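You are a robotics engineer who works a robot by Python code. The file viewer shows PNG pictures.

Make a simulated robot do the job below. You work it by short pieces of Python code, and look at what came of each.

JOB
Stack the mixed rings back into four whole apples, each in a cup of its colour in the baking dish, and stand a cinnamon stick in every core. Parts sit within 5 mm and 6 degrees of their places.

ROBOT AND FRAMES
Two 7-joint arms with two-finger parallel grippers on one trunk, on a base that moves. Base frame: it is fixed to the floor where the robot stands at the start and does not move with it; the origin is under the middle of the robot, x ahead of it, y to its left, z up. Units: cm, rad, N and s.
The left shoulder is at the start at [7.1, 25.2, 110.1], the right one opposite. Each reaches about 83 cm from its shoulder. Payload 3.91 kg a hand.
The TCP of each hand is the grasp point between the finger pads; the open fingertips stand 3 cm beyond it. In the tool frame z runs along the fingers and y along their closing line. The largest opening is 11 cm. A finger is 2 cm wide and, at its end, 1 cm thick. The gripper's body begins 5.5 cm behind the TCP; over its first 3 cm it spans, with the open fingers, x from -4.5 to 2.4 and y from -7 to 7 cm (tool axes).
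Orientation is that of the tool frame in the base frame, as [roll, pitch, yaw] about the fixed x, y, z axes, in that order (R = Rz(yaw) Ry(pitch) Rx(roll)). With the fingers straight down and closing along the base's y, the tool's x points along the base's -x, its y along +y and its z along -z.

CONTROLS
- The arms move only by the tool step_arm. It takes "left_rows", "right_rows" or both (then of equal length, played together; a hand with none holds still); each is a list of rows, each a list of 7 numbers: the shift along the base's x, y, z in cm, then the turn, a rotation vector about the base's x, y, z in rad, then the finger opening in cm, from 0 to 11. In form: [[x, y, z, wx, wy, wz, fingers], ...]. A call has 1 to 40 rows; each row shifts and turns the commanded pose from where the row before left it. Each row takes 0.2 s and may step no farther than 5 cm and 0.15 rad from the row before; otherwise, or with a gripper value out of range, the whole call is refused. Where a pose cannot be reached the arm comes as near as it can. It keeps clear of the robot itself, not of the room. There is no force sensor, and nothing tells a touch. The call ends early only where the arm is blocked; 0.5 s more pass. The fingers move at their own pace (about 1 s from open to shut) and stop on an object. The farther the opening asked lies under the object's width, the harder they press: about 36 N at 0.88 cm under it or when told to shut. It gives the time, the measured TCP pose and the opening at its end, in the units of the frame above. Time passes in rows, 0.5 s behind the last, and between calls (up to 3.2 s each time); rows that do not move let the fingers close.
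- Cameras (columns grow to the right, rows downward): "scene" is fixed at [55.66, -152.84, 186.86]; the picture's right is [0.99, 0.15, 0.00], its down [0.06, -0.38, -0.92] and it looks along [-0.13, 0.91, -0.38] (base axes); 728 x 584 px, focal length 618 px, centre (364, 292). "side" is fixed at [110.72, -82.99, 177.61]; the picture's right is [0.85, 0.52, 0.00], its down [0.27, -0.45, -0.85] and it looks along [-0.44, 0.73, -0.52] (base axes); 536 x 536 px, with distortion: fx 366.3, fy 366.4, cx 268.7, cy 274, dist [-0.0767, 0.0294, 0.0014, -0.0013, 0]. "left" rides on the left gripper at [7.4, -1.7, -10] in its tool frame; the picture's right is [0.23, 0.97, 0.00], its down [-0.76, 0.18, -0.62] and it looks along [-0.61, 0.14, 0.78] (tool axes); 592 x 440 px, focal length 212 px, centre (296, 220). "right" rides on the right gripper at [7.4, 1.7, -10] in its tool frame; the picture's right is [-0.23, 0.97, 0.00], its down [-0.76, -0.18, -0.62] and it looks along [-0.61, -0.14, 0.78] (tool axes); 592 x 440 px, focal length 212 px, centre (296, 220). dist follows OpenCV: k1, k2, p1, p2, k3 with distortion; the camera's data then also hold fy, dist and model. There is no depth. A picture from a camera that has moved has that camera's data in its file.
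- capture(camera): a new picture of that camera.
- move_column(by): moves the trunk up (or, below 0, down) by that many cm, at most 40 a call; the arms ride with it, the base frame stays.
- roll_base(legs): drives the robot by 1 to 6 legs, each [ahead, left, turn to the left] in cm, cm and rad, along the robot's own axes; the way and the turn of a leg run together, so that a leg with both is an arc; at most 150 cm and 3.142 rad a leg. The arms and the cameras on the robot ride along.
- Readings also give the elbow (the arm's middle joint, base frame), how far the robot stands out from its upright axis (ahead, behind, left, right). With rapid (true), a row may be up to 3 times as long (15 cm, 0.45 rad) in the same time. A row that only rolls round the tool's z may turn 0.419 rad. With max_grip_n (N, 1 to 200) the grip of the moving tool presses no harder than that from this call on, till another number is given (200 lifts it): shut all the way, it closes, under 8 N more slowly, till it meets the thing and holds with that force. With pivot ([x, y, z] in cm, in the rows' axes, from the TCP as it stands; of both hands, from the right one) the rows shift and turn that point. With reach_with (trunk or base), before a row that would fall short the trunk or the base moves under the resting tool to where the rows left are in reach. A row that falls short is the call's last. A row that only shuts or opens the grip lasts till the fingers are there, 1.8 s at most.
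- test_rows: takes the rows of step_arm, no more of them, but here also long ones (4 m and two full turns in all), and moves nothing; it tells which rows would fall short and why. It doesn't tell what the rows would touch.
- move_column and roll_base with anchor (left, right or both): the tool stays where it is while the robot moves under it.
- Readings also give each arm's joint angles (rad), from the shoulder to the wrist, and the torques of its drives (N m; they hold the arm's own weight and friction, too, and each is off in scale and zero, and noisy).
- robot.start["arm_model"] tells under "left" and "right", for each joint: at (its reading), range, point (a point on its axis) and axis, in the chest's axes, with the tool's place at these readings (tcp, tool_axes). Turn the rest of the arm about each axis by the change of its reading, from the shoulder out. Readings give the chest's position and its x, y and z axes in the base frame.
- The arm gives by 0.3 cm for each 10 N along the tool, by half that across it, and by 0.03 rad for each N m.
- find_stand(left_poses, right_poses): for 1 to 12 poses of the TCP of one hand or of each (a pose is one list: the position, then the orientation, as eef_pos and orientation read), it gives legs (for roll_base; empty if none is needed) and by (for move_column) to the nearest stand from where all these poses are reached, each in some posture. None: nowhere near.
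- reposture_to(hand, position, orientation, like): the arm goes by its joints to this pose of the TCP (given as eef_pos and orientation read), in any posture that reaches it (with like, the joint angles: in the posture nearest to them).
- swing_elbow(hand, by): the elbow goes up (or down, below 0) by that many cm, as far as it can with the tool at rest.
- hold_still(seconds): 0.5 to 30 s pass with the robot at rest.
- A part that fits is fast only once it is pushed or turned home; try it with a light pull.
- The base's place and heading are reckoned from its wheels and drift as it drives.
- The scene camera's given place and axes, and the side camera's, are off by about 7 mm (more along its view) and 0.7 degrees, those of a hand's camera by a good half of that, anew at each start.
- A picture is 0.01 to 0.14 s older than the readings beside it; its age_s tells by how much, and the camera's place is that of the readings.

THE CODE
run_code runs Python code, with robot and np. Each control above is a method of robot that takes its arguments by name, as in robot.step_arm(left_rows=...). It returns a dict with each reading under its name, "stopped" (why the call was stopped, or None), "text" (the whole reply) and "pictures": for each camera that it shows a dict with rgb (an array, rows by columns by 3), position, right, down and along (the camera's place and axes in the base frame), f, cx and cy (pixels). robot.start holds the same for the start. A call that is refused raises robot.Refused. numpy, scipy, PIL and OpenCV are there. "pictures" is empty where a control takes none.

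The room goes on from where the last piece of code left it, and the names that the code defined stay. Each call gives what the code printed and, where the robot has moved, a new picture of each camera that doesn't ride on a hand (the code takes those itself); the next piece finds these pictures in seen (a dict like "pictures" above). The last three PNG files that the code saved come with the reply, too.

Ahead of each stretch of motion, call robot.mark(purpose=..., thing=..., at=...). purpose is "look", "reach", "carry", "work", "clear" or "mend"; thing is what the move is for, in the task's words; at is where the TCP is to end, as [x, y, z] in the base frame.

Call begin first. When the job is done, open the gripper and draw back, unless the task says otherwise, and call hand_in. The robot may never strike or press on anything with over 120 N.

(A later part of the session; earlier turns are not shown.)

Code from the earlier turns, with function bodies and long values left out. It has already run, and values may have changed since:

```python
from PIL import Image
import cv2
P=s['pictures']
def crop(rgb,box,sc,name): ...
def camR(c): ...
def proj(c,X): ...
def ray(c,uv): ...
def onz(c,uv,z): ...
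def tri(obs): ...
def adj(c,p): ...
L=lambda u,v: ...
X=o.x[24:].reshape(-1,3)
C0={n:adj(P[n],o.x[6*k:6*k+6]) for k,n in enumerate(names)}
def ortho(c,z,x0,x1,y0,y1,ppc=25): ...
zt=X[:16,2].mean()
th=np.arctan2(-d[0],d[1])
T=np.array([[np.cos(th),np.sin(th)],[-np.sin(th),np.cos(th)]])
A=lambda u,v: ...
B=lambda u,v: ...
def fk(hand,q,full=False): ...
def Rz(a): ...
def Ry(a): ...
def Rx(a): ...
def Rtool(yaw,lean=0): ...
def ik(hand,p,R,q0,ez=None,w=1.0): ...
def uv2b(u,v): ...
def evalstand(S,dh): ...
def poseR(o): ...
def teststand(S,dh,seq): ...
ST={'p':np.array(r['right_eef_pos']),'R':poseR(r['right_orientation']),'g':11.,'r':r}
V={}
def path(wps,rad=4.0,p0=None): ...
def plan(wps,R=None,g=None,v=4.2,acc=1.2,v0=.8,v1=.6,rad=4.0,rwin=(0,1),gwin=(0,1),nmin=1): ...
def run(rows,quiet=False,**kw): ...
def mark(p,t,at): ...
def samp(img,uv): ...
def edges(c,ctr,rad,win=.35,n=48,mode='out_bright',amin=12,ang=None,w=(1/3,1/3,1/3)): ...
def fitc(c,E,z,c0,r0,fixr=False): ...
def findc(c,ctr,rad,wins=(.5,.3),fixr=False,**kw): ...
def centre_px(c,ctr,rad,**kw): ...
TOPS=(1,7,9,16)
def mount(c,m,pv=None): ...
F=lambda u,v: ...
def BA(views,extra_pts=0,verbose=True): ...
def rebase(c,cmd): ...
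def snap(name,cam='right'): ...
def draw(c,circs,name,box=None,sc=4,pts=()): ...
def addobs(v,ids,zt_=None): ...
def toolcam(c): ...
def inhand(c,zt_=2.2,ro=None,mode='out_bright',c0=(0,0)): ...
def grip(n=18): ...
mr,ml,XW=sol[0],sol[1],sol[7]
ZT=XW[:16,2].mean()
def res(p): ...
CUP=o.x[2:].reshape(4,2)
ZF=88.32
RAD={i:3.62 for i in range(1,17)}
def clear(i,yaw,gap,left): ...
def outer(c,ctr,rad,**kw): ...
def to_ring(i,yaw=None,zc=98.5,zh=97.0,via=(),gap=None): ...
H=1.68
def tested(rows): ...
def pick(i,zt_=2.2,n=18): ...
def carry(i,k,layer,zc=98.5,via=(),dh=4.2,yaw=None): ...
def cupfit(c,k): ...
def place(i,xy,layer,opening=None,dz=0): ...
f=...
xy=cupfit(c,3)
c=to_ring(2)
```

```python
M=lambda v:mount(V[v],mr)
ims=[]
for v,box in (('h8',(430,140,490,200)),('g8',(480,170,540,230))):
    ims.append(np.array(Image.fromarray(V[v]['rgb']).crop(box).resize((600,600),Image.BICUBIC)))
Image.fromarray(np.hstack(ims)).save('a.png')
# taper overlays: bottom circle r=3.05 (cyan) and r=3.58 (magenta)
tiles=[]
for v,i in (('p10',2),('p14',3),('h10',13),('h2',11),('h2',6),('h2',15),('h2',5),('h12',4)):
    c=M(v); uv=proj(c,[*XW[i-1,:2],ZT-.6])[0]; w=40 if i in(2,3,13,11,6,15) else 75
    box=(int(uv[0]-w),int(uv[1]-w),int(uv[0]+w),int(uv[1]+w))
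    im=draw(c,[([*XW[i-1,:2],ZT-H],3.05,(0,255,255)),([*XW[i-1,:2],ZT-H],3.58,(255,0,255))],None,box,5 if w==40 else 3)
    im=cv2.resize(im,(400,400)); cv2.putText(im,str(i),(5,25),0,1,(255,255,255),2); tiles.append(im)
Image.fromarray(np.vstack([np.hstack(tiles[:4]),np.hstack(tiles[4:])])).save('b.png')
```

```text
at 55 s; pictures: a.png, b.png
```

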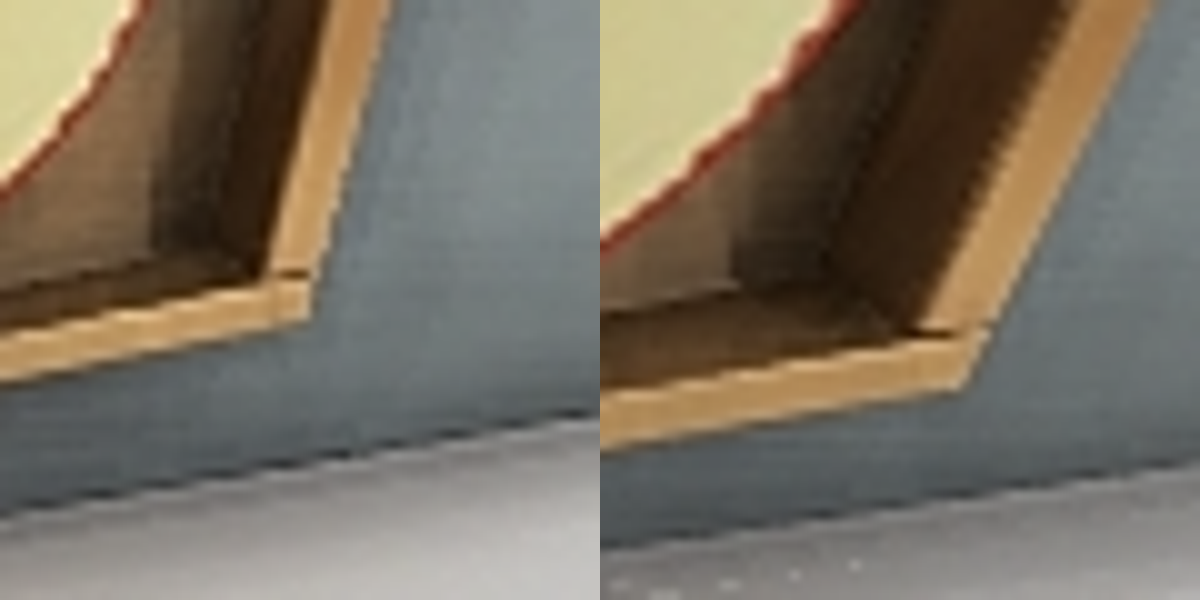

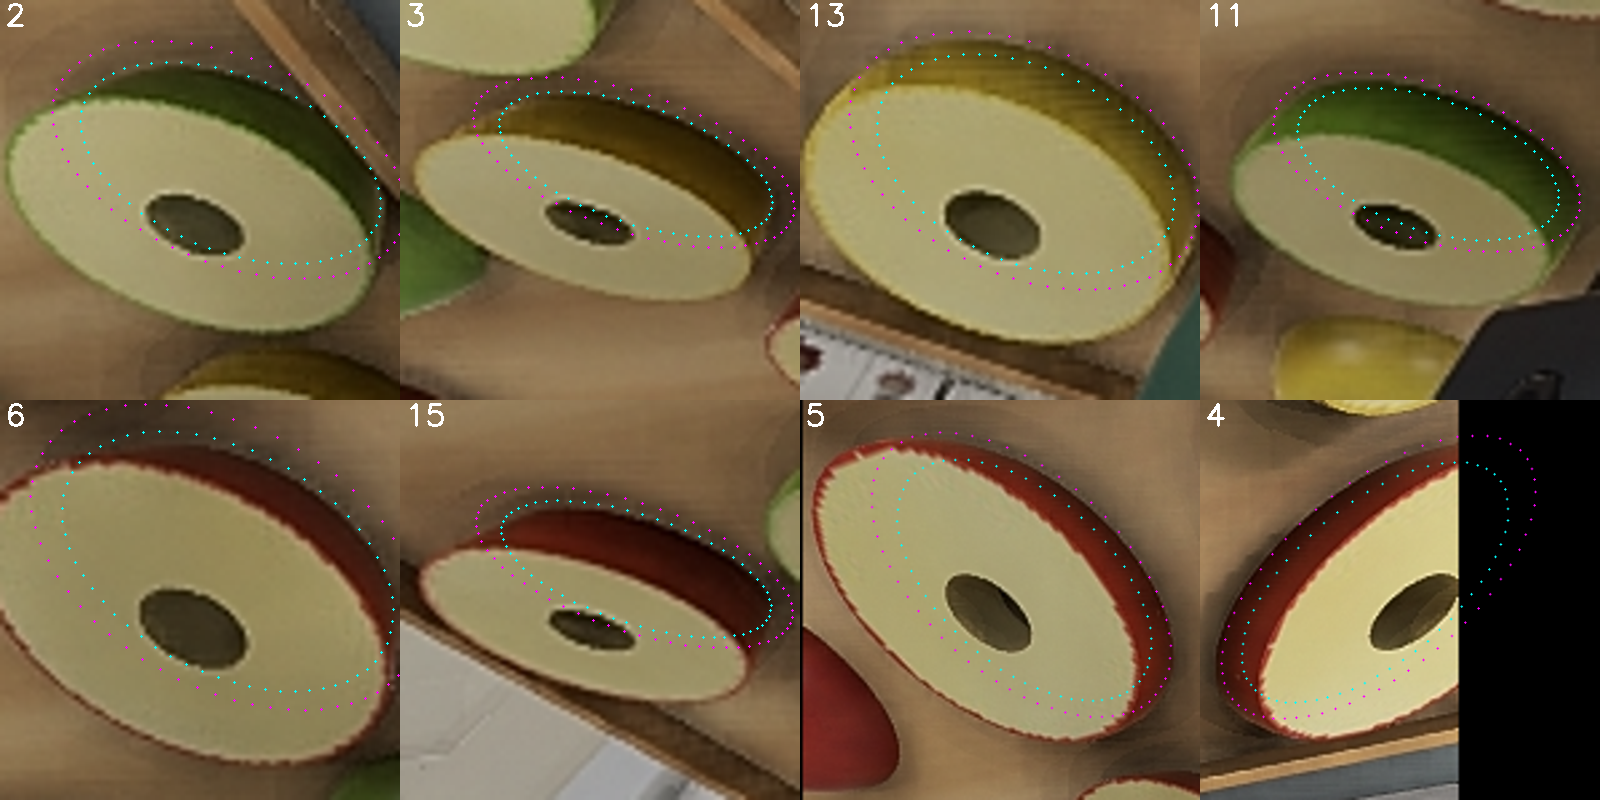

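```python
for a,b in (((308,320),(963-600,388)),((263,281),(917-600,334))):
    Xr,e=tri([(M('h8'),np.array(a)/10+[430,140]-.5),(M('g8'),np.array(b)/10+[480,170]-.5)]); print(Xr,T@Xr[:2],e)
zr=Xr[2]
c=M('h2')
for uv in [(672,250),(686,250),(685,400),(697,400)]:
    q=onz(c,np.array(uv)/2-.5,zr)[0]; print(uv,T@q[:2]-T@ST['ring'][:2])
print([ (j,T@XW[j-1,:2]) for j in (2,4,13,15,16,1)])
def ortho2(c,z,ctr,hu,hv,ppc=40):
    us=np.arange(hu,-hu,-1/ppc); vs=np.arange(hv,-hv,-1/ppc); Vg,Ug=np.meshgrid(vs,us)
    xy=np.c_[Ug.ravel(),Vg.ravel()]@T+ctr[:2]
    uv=proj(c,np.c_[xy,np.full(len(xy),z)]).astype(np.float32)
    return cv2.remap(c['rgb'],uv[:,0].reshape(Ug.shape),uv[:,1].reshape(Ug.shape),cv2.INTER_CUBIC)
Image.fromarray(ortho2(c,zr,ST['ring'],12,10)).save('a.png')
for v in ('stand','h2','h14','h10'):
    for j in (1,9):
        a=np.linspace(0,6.28,30); uv=proj(M(v),np.c_[XW[j-1,0]+1.7*np.cos(a),XW[j-1,1]+1.7*np.sin(a),0*a+ZT-.1])
        if uv.min()>0 and uv[:,0].max()<590: print(v,j,np.median(samp(V[v]['rgb'],uv),0))
for n in('scene','side'):
    for j in (1,9):
        uv=proj(C0[n],np.c_[X[j-1,0]+1.9*np.cos(a),X[j-1,1]+1.9*np.sin(a),0*a+zt-.2]); print(n,j,np.median(samp(P[n]['rgb'],uv),0))
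```

```text
[94.61 15.61 89.65] [ 94.6  -15.68] [array([-0.4,  0.3]), array([ 0.6, -0.4])]
[94.24 14.97 89.6 ] [ 94.04 -16.16] [array([-0.1,  0.1]), array([ 0.2, -0.1])]
(672, 250) [-2.89  4.  ]
(686, 250) [-2.76  4.52]
(685, 400) [4.12 3.77]
(697, 400) [4.26 4.33]
[(2, array([ 72.77, -20.02])), (4, array([ 89.56, -21.64])), (13, array([ 64.24, -55.36])), (15, array([ 81.03, -55.45])), (16, array([ 89.42, -53.1 ])), (1, array([ 64.39, -23.91]))]
stand 1 [138.69  47.32  35.25]
stand 9 [132.26  44.84  33.2 ]
h2 1 [124.14  40.13  30.11]
h10 9 [114.17  37.12  27.8 ]
scene 1 [116.1   46.12  32.58]
scene 9 [133.47  47.99  33.41]
side 1 [129.71  65.36  50.81]
side 9 [154.76  78.7   68.21]
at 55 s; pictures: a.png
```

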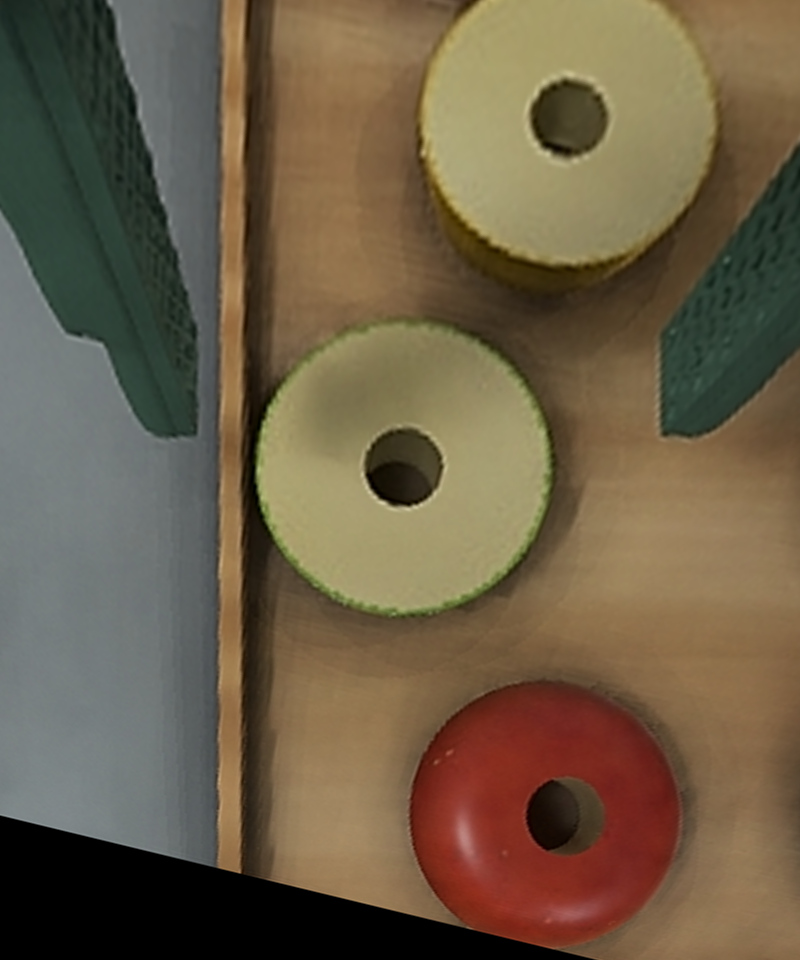

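```python
addobs('h2',[2,1,5,6,3])
def after(i,zt_):
    c=V[f'o{i}']; f=findc(toolcam(c),[0,0,zt_],.93,mode='any' if i in TOPS else 'out_bright',amin=6); return (c['tp']+c['tR']@f['c'])
STK={0:[after(10,2.2)],1:[after(14,2.2)],2:[after(8,2.2)],3:[after(12,2.2)]}; print(STK)
def arcfit(c,k,layer,rad,half=.8):
    # near arc of the ring below (top face), flesh edge
    ya=np.arctan2(ST['R'][1,0],ST['R'][0,0]); z=ZF+.05+H*layer; c0=STK[k][-1]
    f=findc(c,[*c0[:2],z],rad,mode='in_bright',w=(.2,.3,.5),wins=(.3,.2),ang=ya+np.linspace(-half,half,40),fixr=True,amin=5)
    if f: print('arc',f['c'],'diff to stack',f['c'][:2]-c0[:2],round(f['m'],3),f['n'])
    for j in range(4):
        if j!=k and abs(j-k)==1:
            g=findc(c,[*STK[j][-1][:2],ZF+.05+H*len(STK[j])],.93,mode='any' if len(STK[j])==4 else 'out_bright',amin=6)
            if g: print('  neighbour',j,g['c'][:2]-STK[j][-1][:2],round(g['r'],3),g['n'])
    return f
def fleshr(v,zt_):
    tc=toolcam(V[v]); f=findc(tc,[0,0,zt_],.93); g=findc(tc,f['c'],3.0 if V[v]['gap']<7.3 and False else RAD[int(v[1:])]-.1,mode='in_bright',w=(.2,.3,.5),wins=(.3,.2),ang=np.linspace(-1.2,1.2,40),amin=5,fixr=False)
    Q=onz(tc,g['E'],zt_)[:,:2]; return np.median(np.linalg.norm(Q-f['c'][:2],axis=1))
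FR={i:fleshr(f'o{i}',2.2) for i in (8,14,10,12)}; print(FR)
pick(2,zt_=2.52); assert 6.7<ST['r']['right_finger_gap']<7.4
c=carry(2,2,1); f=arcfit(c,2,1,FR[8])
```

```text
{0: [array([65.68, 21.04, 90.05])], 1: [array([66.98, 30.52, 90.  ])], 2: [array([68.1 , 40.18, 90.02])], 3: [array([69.4 , 49.62, 90.05])]}
{8: np.float64(3.0310275442431096), 14: np.float64(3.049234744377873), 10: np.float64(2.9247663088081546), 12: np.float64(2.909593557549841)}
at grasp [-0.18 -0.04  0.  ] 0.933
t=57.9 n=1 p=[75.43  4.5  92.8 ] err=[-0.1  -0.07 -0.01] rot(deg)=[ 0.07 -0.1  -0.06] gap=6.86 elbow=[68.39, -25.64, 110.14] q=[2.082, 1.419, -1.508, 2.187, 1.6, -1.616, 1.119] stop=None
in hand: hole [ 0.15 -0.01  2.52] r=0.928 m=0.008 n=48
t=60.9 n=13 p=[68.   40.   98.38] err=[-0.06 -0.02 -0.02] rot(deg)=[ 0.07 -0.1  -0.06] gap=6.88 elbow=[71.92, 9.6, 114.39] q=[2.22, 0.302, -1.543, 1.414, 1.682, -1.653, 1.468] stop=None
in hand: hole [ 0.15 -0.01  2.52] r=0.929 m=0.007 n=48
arc [68.24 40.18 90.05] diff to stack [ 0.14 -0.  ] 0.009 39
  neighbour 1 [0.12 0.02] 0.943 48
  neighbour 3 [ 0.07 -0.04] 0.934 48
at 61 s; pictures: scene, side, b.png
```

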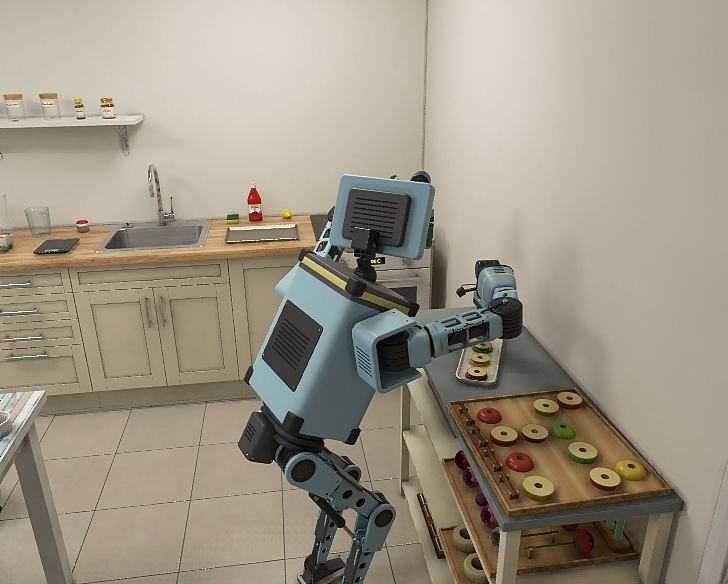

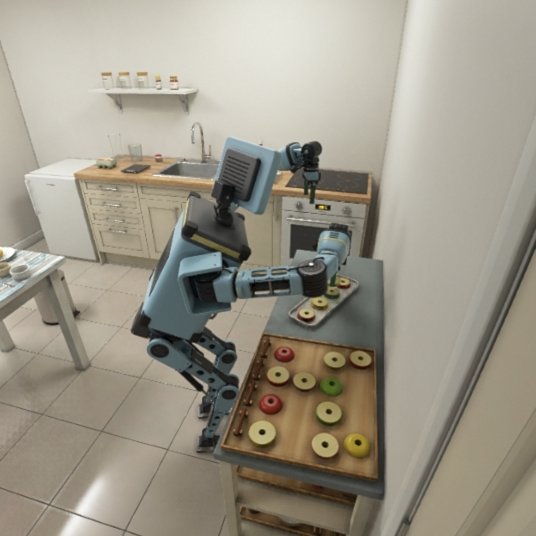

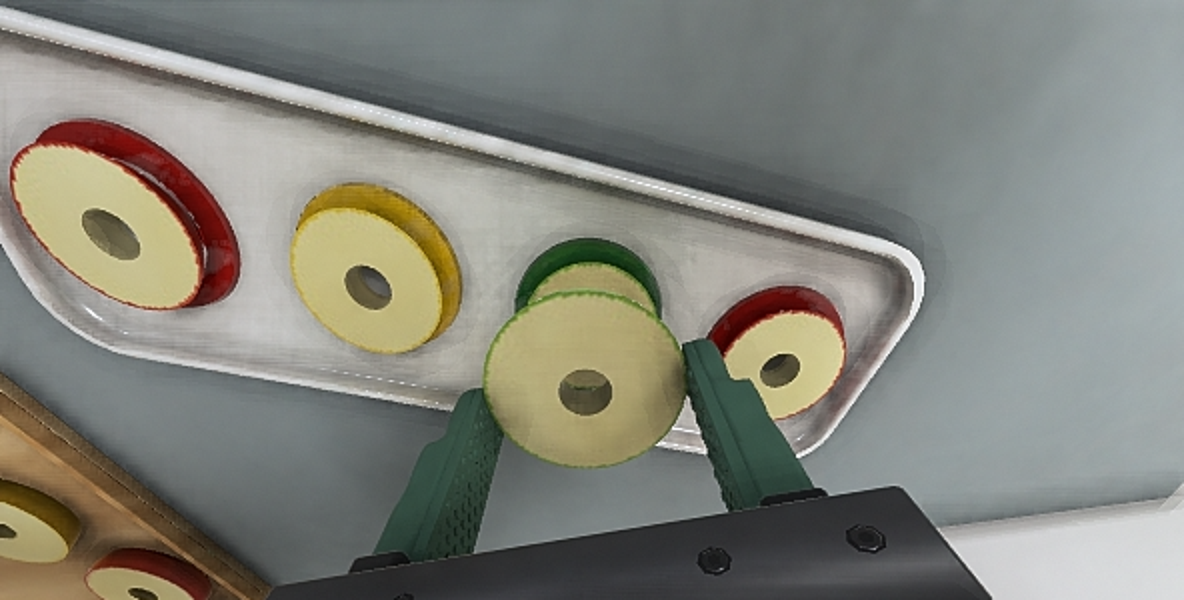

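```python
def check(i,k):
    c=mount(V[f'o{i}'],mr); p=after(i,ST['zt']); d=[]
    for j in range(4):
        if abs(j-k)==1:
            g=findc(c,[*STK[j][-1][:2],ZF+.05+H*len(STK[j])],.93,mode='any' if len(STK[j])==4 else 'out_bright',amin=6)
            if g and g['n']>25: print('  neighbour',j,g['c'][:2]-STK[j][-1][:2],round(g['r'],3),g['n'])
    print('  placed',p,'vs below',p[:2]-STK[k][-1][:2]); STK[k].append(p)
def target(f,k,w=.3):
    b=STK[k][-1][:2]; a=STK[k][0][:2]
    assert f is None or np.linalg.norm(f['c'][:2]-b)<.35
    return (b+a)/2+(w*(f['c'][:2]-b) if f else 0)
place(2,target(f,2),1,dz=.05); check(2,2)
c=to_ring(3,zc=99.5,gap=8.3)
```

```text
t=62.2 n=5 p=[68.21 40.26 94.22] err=[-0.07  0.02 -0.03] rot(deg)=[ 0.16 -0.19 -0.01] gap=6.88 elbow=[72.09, 9.26, 112.79] q=[2.155, 0.305, -1.587, 1.419, 1.634, -1.585, 1.464] stop=None
in hand: hole [ 0.15 -0.01  2.52] r=0.927 m=0.007 n=48
in hand: hole [ 0.17 -0.01  2.52] r=0.932 m=0.008 n=48
  neighbour 1 [0.01 0.18] 0.936 48
  neighbour 3 [-0.05 -0.01] 0.931 32
  placed [68.12 40.18 91.73] vs below [0.02 0.  ]
t=66.1 n=14 p=[84.42  3.17 97.02] err=[-0.16 -0.25  0.02] rot(deg)=[ 0.29 -0.02 -0.06] gap=8.29 elbow=[70.15, -23.62, 111.37] q=[2.159, 1.346, -1.478, 1.841, 1.632, -1.721, 0.852] stop=None
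ring 3 [84.72  3.57 90.29] map diff [0.14 0.14 0.  ] 0.931 0.008 48
at 66 s; pictures: scene, side, c.png, a.png
```

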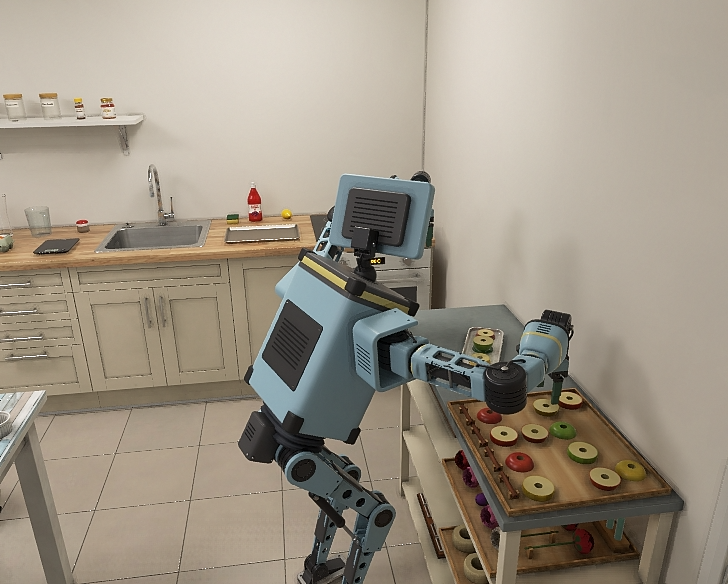

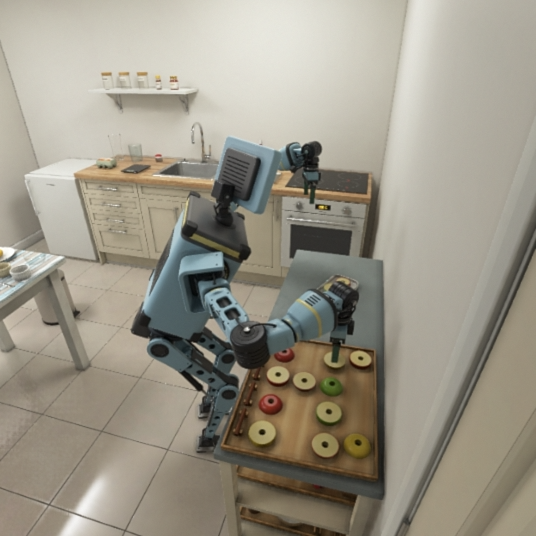

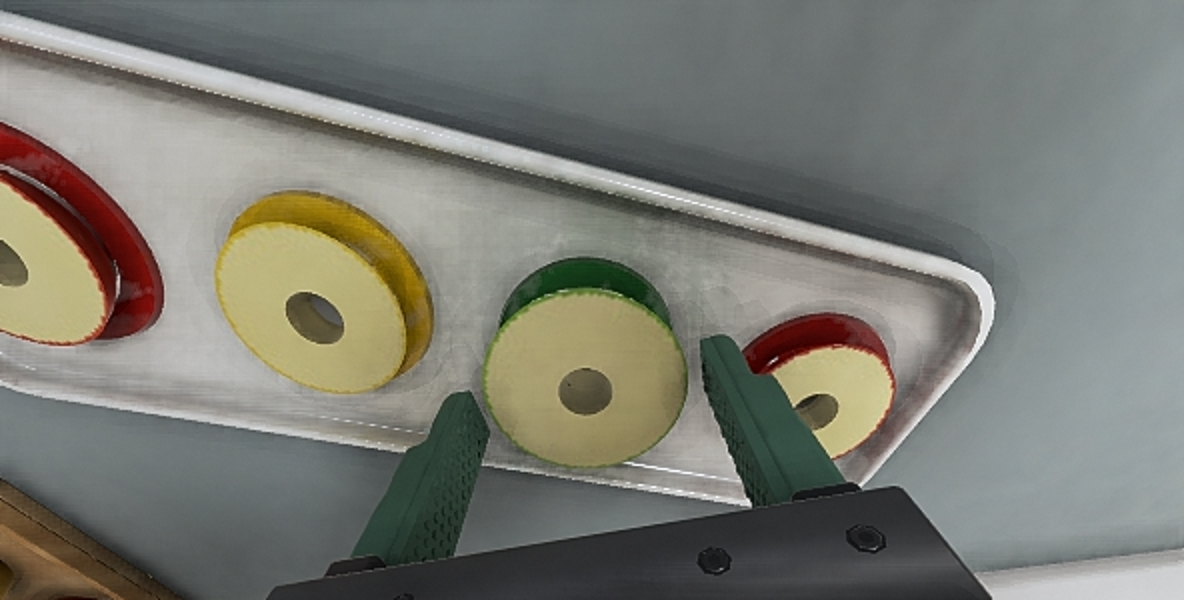

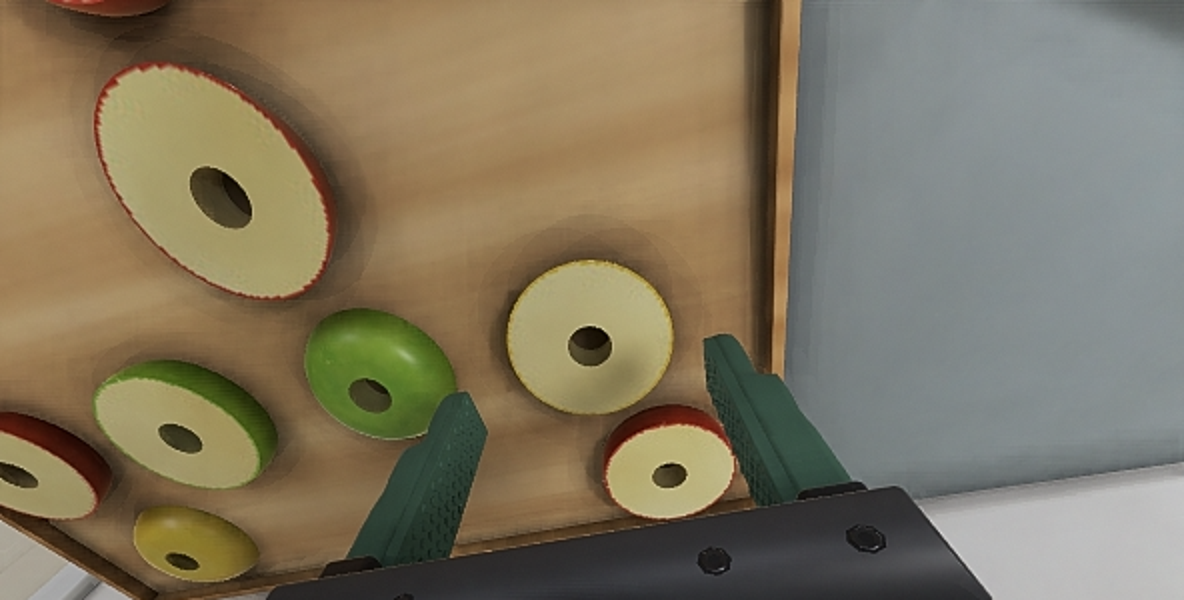

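```python
addobs('h3',[3,6,7,11,4,16])
def blend(i): ST['ring']=(ST['ring']+XW[i-1])/2
blend(3); pick(3,zt_=2.0); assert 6.7<ST['r']['right_finger_gap']<7.4
c=carry(3,1,1,zc=99.5); f=arcfit(c,1,1,FR[14])
assert np.linalg.norm(ST['held'][:2])<.3
place(3,target(f,1),1,dz=.07); check(3,1)
c=to_ring(6,zc=99.5,gap=8.3)
```

```text
at grasp [-0.05  0.05  0.  ] 0.936
t=68.7 n=1 p=[84.53  3.32 92.23] err=[-0.12 -0.18 -0.06] rot(deg)=[ 0.29 -0.02 -0.18] gap=6.93 elbow=[69.92, -23.78, 110.57] q=[2.138, 1.354, -1.593, 1.85, 1.59, -1.59, 0.848] stop=None
in hand: hole [-0.05 -0.02  2.  ] r=0.933 m=0.006 n=48
t=71.6 n=12 p=[66.74 30.5  97.89] err=[-0.1  -0.07  0.01] rot(deg)=[ 0.29 -0.02 -0.18] gap=6.93 elbow=[74.51, 0.6, 114.1] q=[2.217, 0.578, -1.538, 1.822, 1.702, -1.642, 1.602] stop=None
in hand: hole [-0.05 -0.02  2.  ] r=0.935 m=0.008 n=48
arc [66.93 30.63 90.05] diff to stack [-0.05  0.12] 0.008 40
  neighbour 0 [-0.    0.06] 0.935 48
  neighbour 2 [-0.07 -0.08] 0.934 48
t=73.1 n=5 p=[66.85 30.44 93.72] err=[-0.06 -0.11 -0.03] rot(deg)=[ 0.29 -0.02 -0.18] gap=6.93 elbow=[74.79, 0.69, 112.22] q=[2.143, 0.588, -1.571, 1.841, 1.625, -1.587, 1.606] stop=None
in hand: hole [-0.05 -0.02  2.  ] r=0.933 m=0.007 n=48
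in hand: hole [-0.04 -0.01  2.  ] r=0.932 m=0.007 n=48
  neighbour 0 [0.01 0.12] 0.94 48
  neighbour 2 [-0.05  0.01] 0.931 33
  placed [66.95 30.56 91.75] vs below [-0.03  0.04]
t=76.9 n=14 p=[80.11 -9.84 96.99] err=[ 0.01 -0.1  -0.01] rot(deg)=[-0.16  0.19 -0.12] gap=8.33 elbow=[60.69, -32.86, 109.91] q=[2.21, 1.744, -1.475, 2.035, 1.651, -1.772, 0.649] stop=None
ring 6 [80.12 -9.73 90.29] map diff [ 0.02  0.01 -0.01] 0.932 0.005 48
at 77 s; pictures: scene, side, b.png, c.png, a.png
```

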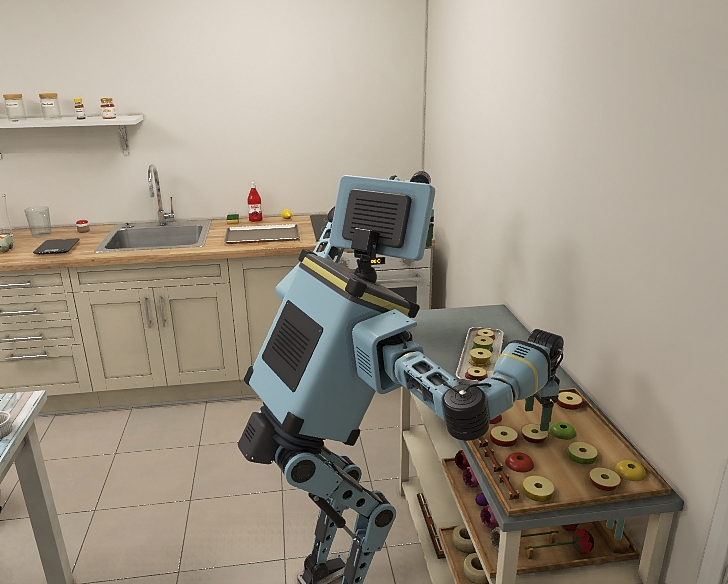

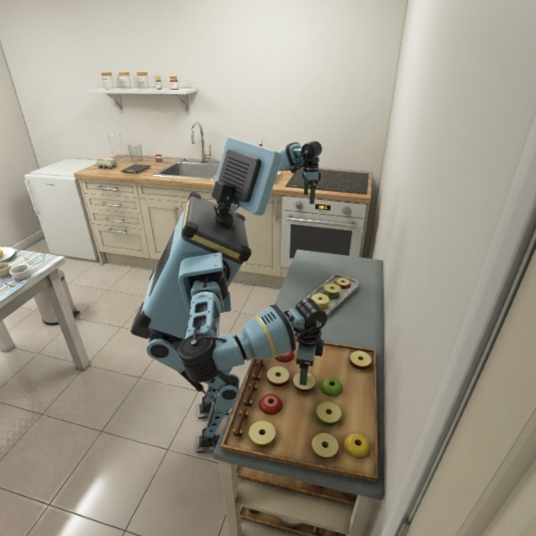

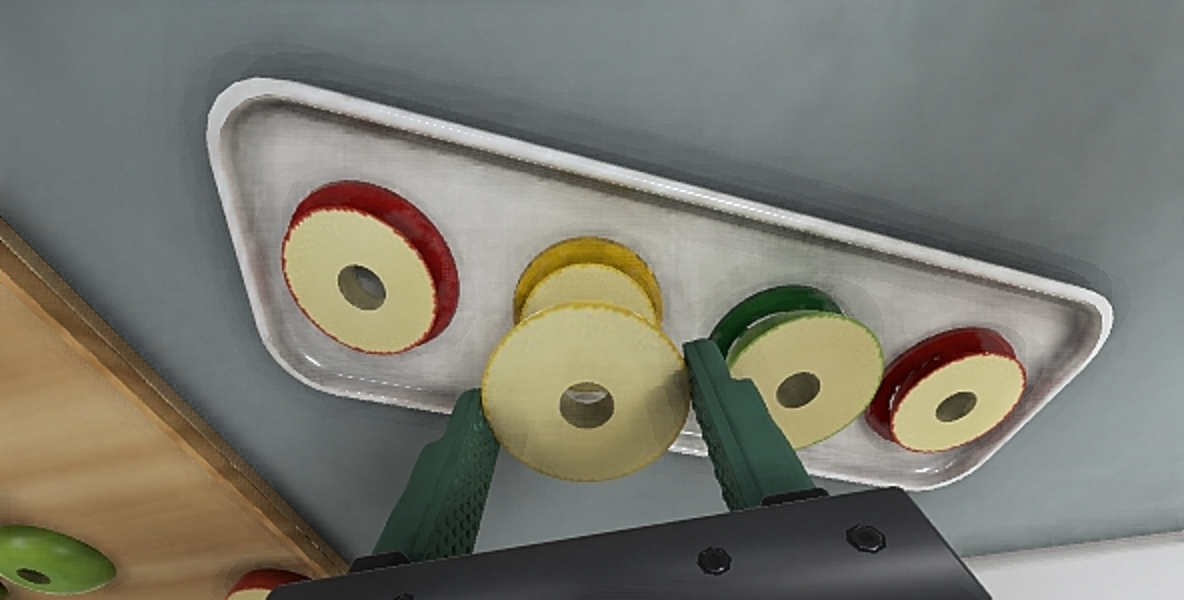

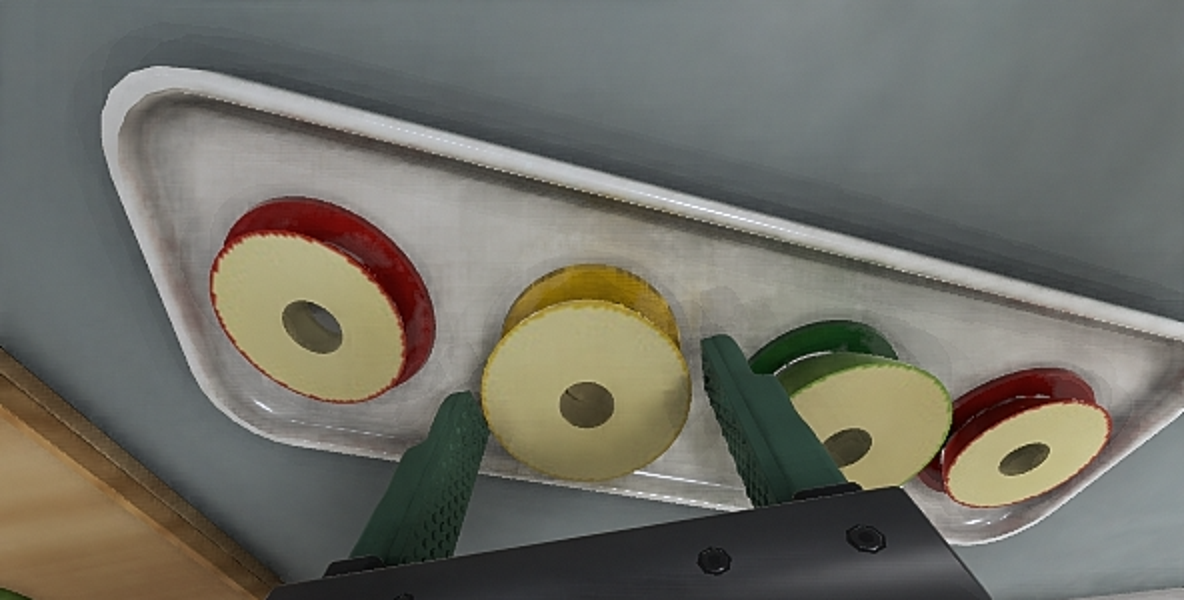

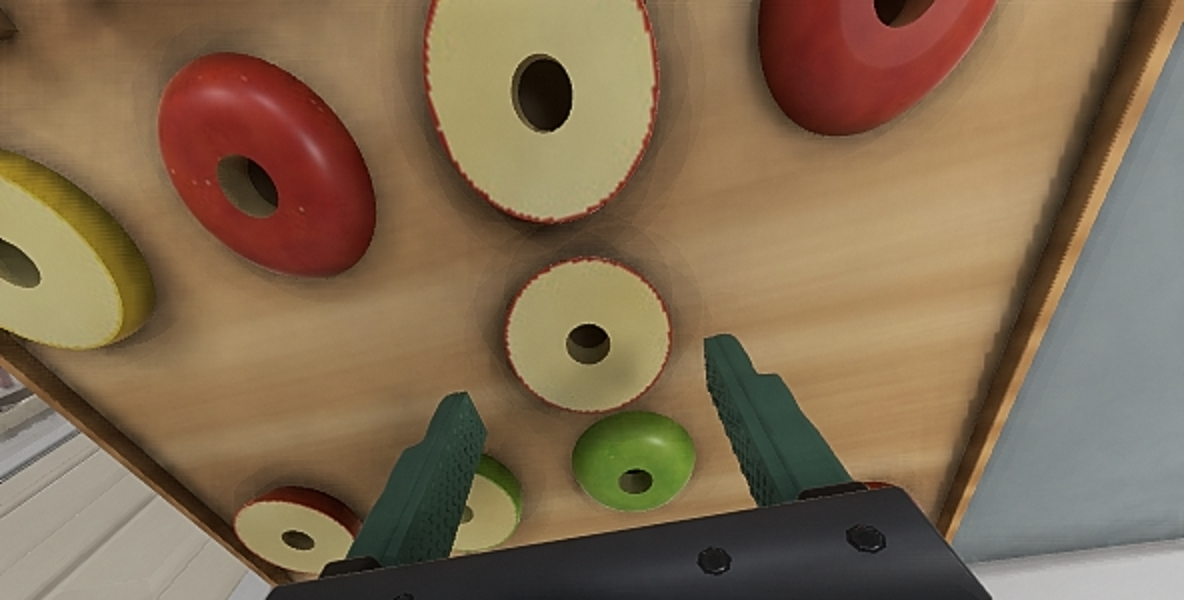

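```python
addobs('h6',[6,5,9,7,15])
blend(6); pick(6,zt_=2.0); assert 6.7<ST['r']['right_finger_gap']<7.4
c=carry(6,3,1,zc=99.5); f=arcfit(c,3,1,FR[12])
assert np.linalg.norm(ST['held'][:2])<.3
place(6,target(f,3),1,dz=.07); check(6,3)
c=to_ring(15,zc=99.5,gap=8.1)
Image.fromarray(ortho2(c,89.62,ST['ring'],9,10)).save('b.png')
```

```text
at grasp [0.03 0.02 0.  ] 0.939
t=79.3 n=1 p=[80.1  -9.81 92.25] err=[-0.01 -0.08 -0.04] rot(deg)=[-0.16  0.19 -0.18] gap=6.82 elbow=[60.33, -33.12, 109.85] q=[2.122, 1.763, -1.552, 2.054, 1.592, -1.621, 0.644] stop=None
in hand: hole [-0.07 -0.02  2.  ] r=0.935 m=0.006 n=48
t=83.5 n=19 p=[69.41 49.46 97.98] err=[ 0.12 -0.12  0.1 ] rot(deg)=[-0.07  0.1  -0.18] gap=6.82 elbow=[64.52, 19.16, 113.89] q=[2.229, -0.059, -1.576, 0.771, 1.677, -1.656, 1.189] stop=None
in hand: hole [-0.08 -0.02  2.  ] r=0.936 m=0.009 n=46
arc [69.26 49.62 90.05] diff to stack [-0.15 -0.  ] 0.031 40
  neighbour 2 [-0.07  0.04] 0.932 48
t=84.9 n=5 p=[69.32 49.55 93.62] err=[ 0.04 -0.06 -0.13] rot(deg)=[-0.12  0.08 -0.18] gap=6.82 elbow=[65.01, 18.92, 111.46] q=[2.159, -0.045, -1.588, 0.806, 1.634, -1.6, 1.204] stop=None
in hand: hole [-0.07 -0.02  2.  ] r=0.935 m=0.007 n=48
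in hand: hole [-0.05 -0.01  2.  ] r=0.933 m=0.008 n=48
  neighbour 2 [ 0.   -0.01] 0.942 48
  placed [69.33 49.62 91.75] vs below [-0.08 -0.  ]
t=90.5 n=23 p=[ 94.61 -26.61  96.96] err=[ 0.04 -0.19 -0.04] rot(deg)=[ 0.16  0.17 -0.12] gap=8.04 elbow=[64.54, -30.03, 110.18] q=[2.112, 1.602, -1.361, 1.15, 1.478, -1.777, -0.11] stop=None
ring 15 [ 94.53 -26.37  90.29] map diff [-0.04  0.05 -0.  ] 0.935 0.009 48
at 90 s; pictures: scene, side, c.png, a.png, b.png
```

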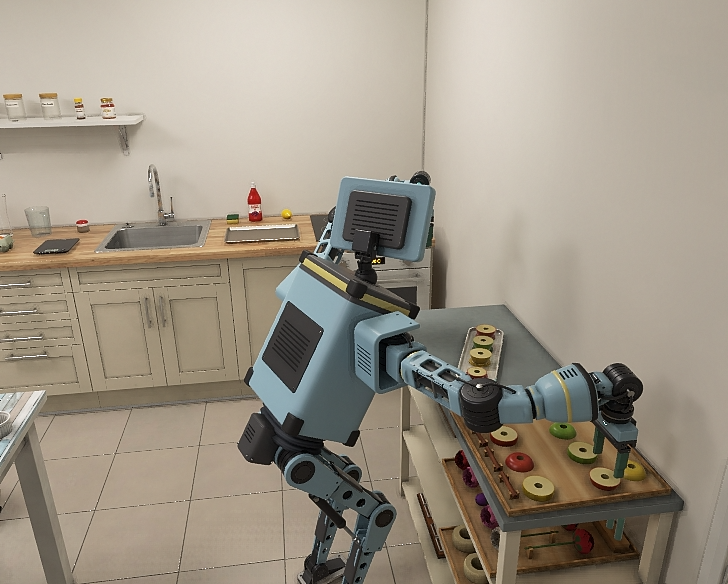

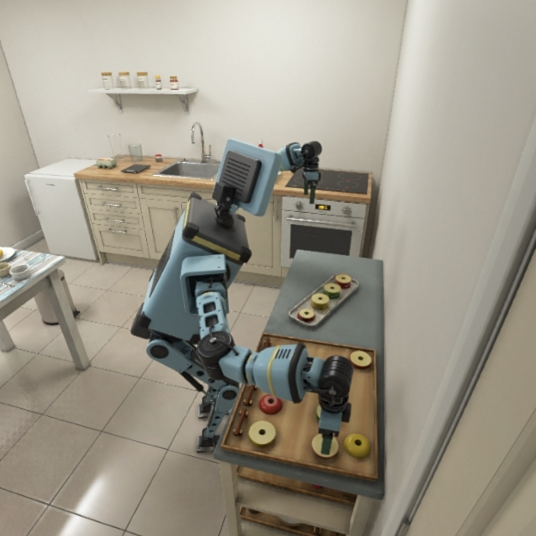

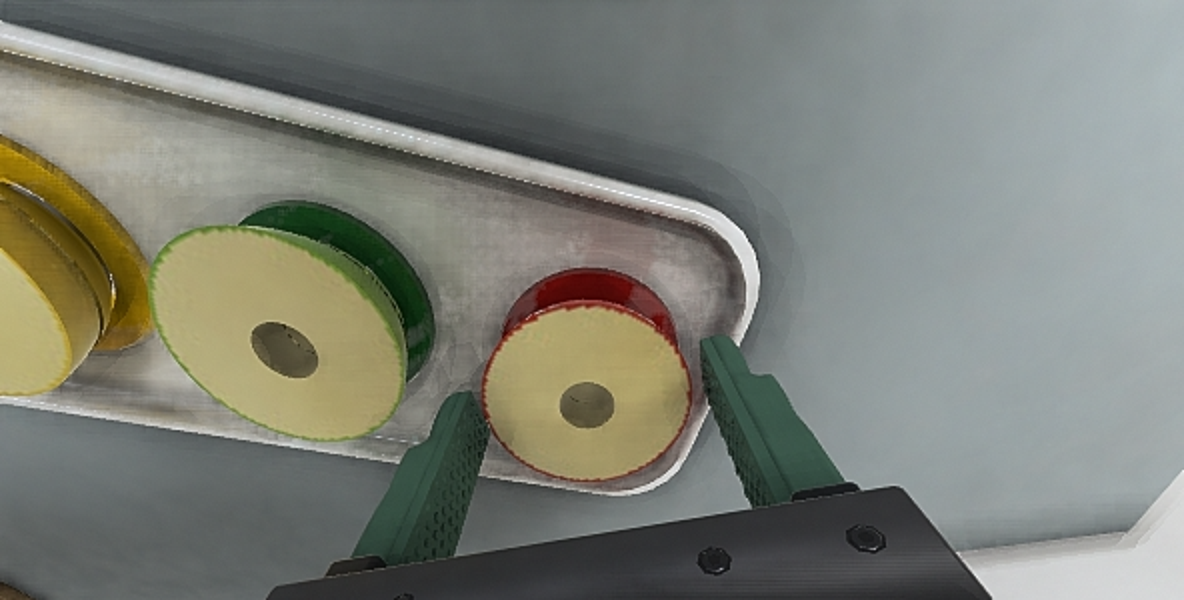

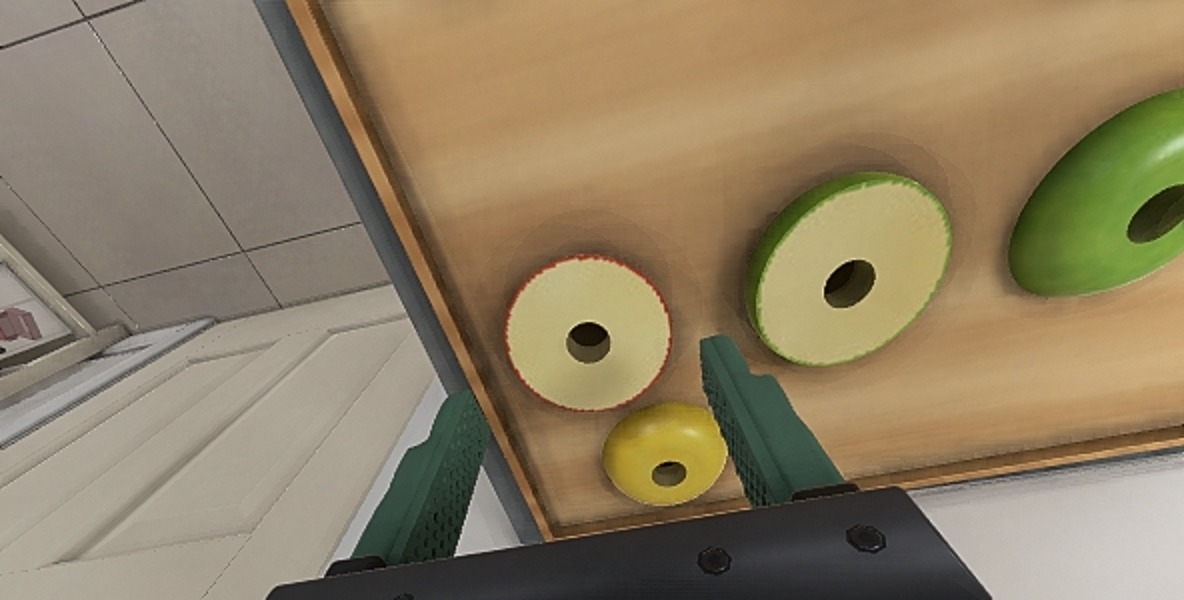

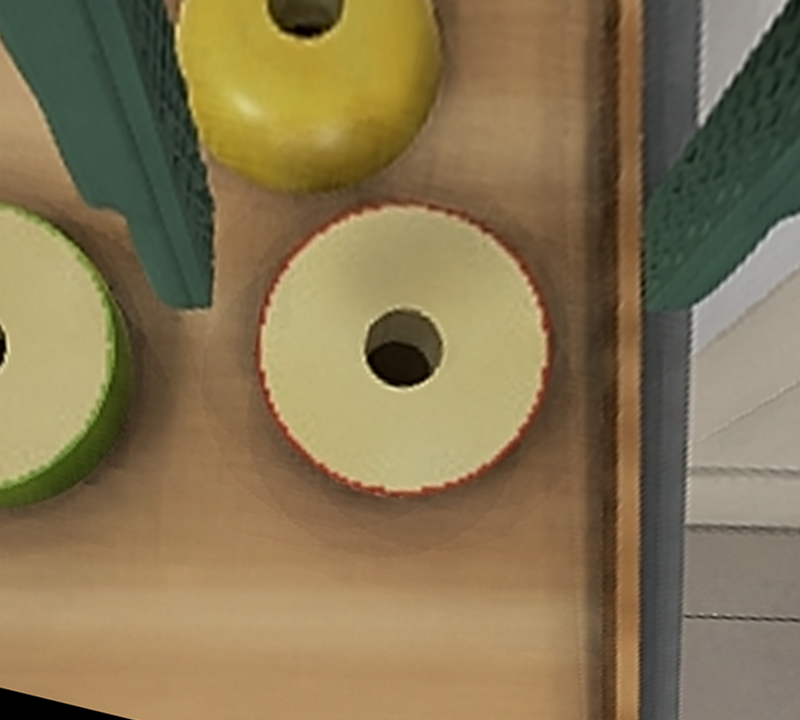

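```python
addobs('h15',[15,11,16])
blend(15); pick(15,zt_=2.2); assert 6.7<ST['r']['right_finger_gap']<7.4
c=carry(15,0,1,zc=99.5); f=arcfit(c,0,1,FR[10]+.06)
assert np.linalg.norm(ST['held'][:2])<.3
place(15,target(f,0),1,dz=.07); check(15,0)
c=to_ring(11,zc=99.5,gap=8.3)
```

```text
at grasp [ 0.08 -0.1   0.  ] 0.939
t=92.9 n=1 p=[ 94.46 -26.39  92.47] err=[-0.09  0.   -0.02] rot(deg)=[ 0.03  0.19 -0.24] gap=6.92 elbow=[63.96, -30.54, 110.2] q=[2.033, 1.621, -1.478, 1.178, 1.56, -1.609, -0.093] stop=None
in hand: hole [-0.06 -0.02  2.2 ] r=0.937 m=0.007 n=48
t=97.0 n=18 p=[65.49 20.96 98.13] err=[-0.12 -0.08  0.05] rot(deg)=[ 0.14  0.23 -0.24] gap=6.92 elbow=[75.46, -7.83, 112.07] q=[2.143, 0.836, -1.401, 2.143, 1.721, -1.726, 1.674] stop=None
in hand: hole [-0.06 -0.02  2.2 ] r=0.939 m=0.007 n=48
arc [65.83 21.06 90.05] diff to stack [0.15 0.02] 0.022 40
  neighbour 1 [ 0.09 -0.16] 0.924 48
t=98.3 n=5 p=[65.49 20.9  93.92] err=[-0.17 -0.15 -0.03] rot(deg)=[-0.12  0.26 -0.18] gap=6.92 elbow=[75.4, -7.85, 109.83] q=[2.061, 0.85, -1.442, 2.164, 1.62, -1.669, 1.669] stop=None
in hand: hole [-0.06 -0.02  2.2 ] r=0.938 m=0.007 n=48
in hand: hole [-0.   -0.01  2.2 ] r=0.934 m=0.006 n=48
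  neighbour 1 [ 0.06 -0.07] 0.919 29
  placed [65.66 21.04 91.75] vs below [-0.02 -0.  ]
t=102.3 n=15 p=[ 91.15 -16.38  97.04] err=[-0.08  0.08  0.04] rot(deg)=[ 0.12  0.1  -0.01] gap=8.3 elbow=[63.97, -30.33, 110.44] q=[1.937, 1.613, -1.236, 1.508, 1.569, -1.752, 0.248] stop=None
ring 11 [ 91.19 -16.59  90.29] map diff [-0.04 -0.13 -0.02] 0.928 0.006 48
at 102 s; pictures: scene, side, b.png, c.png, a.png
```

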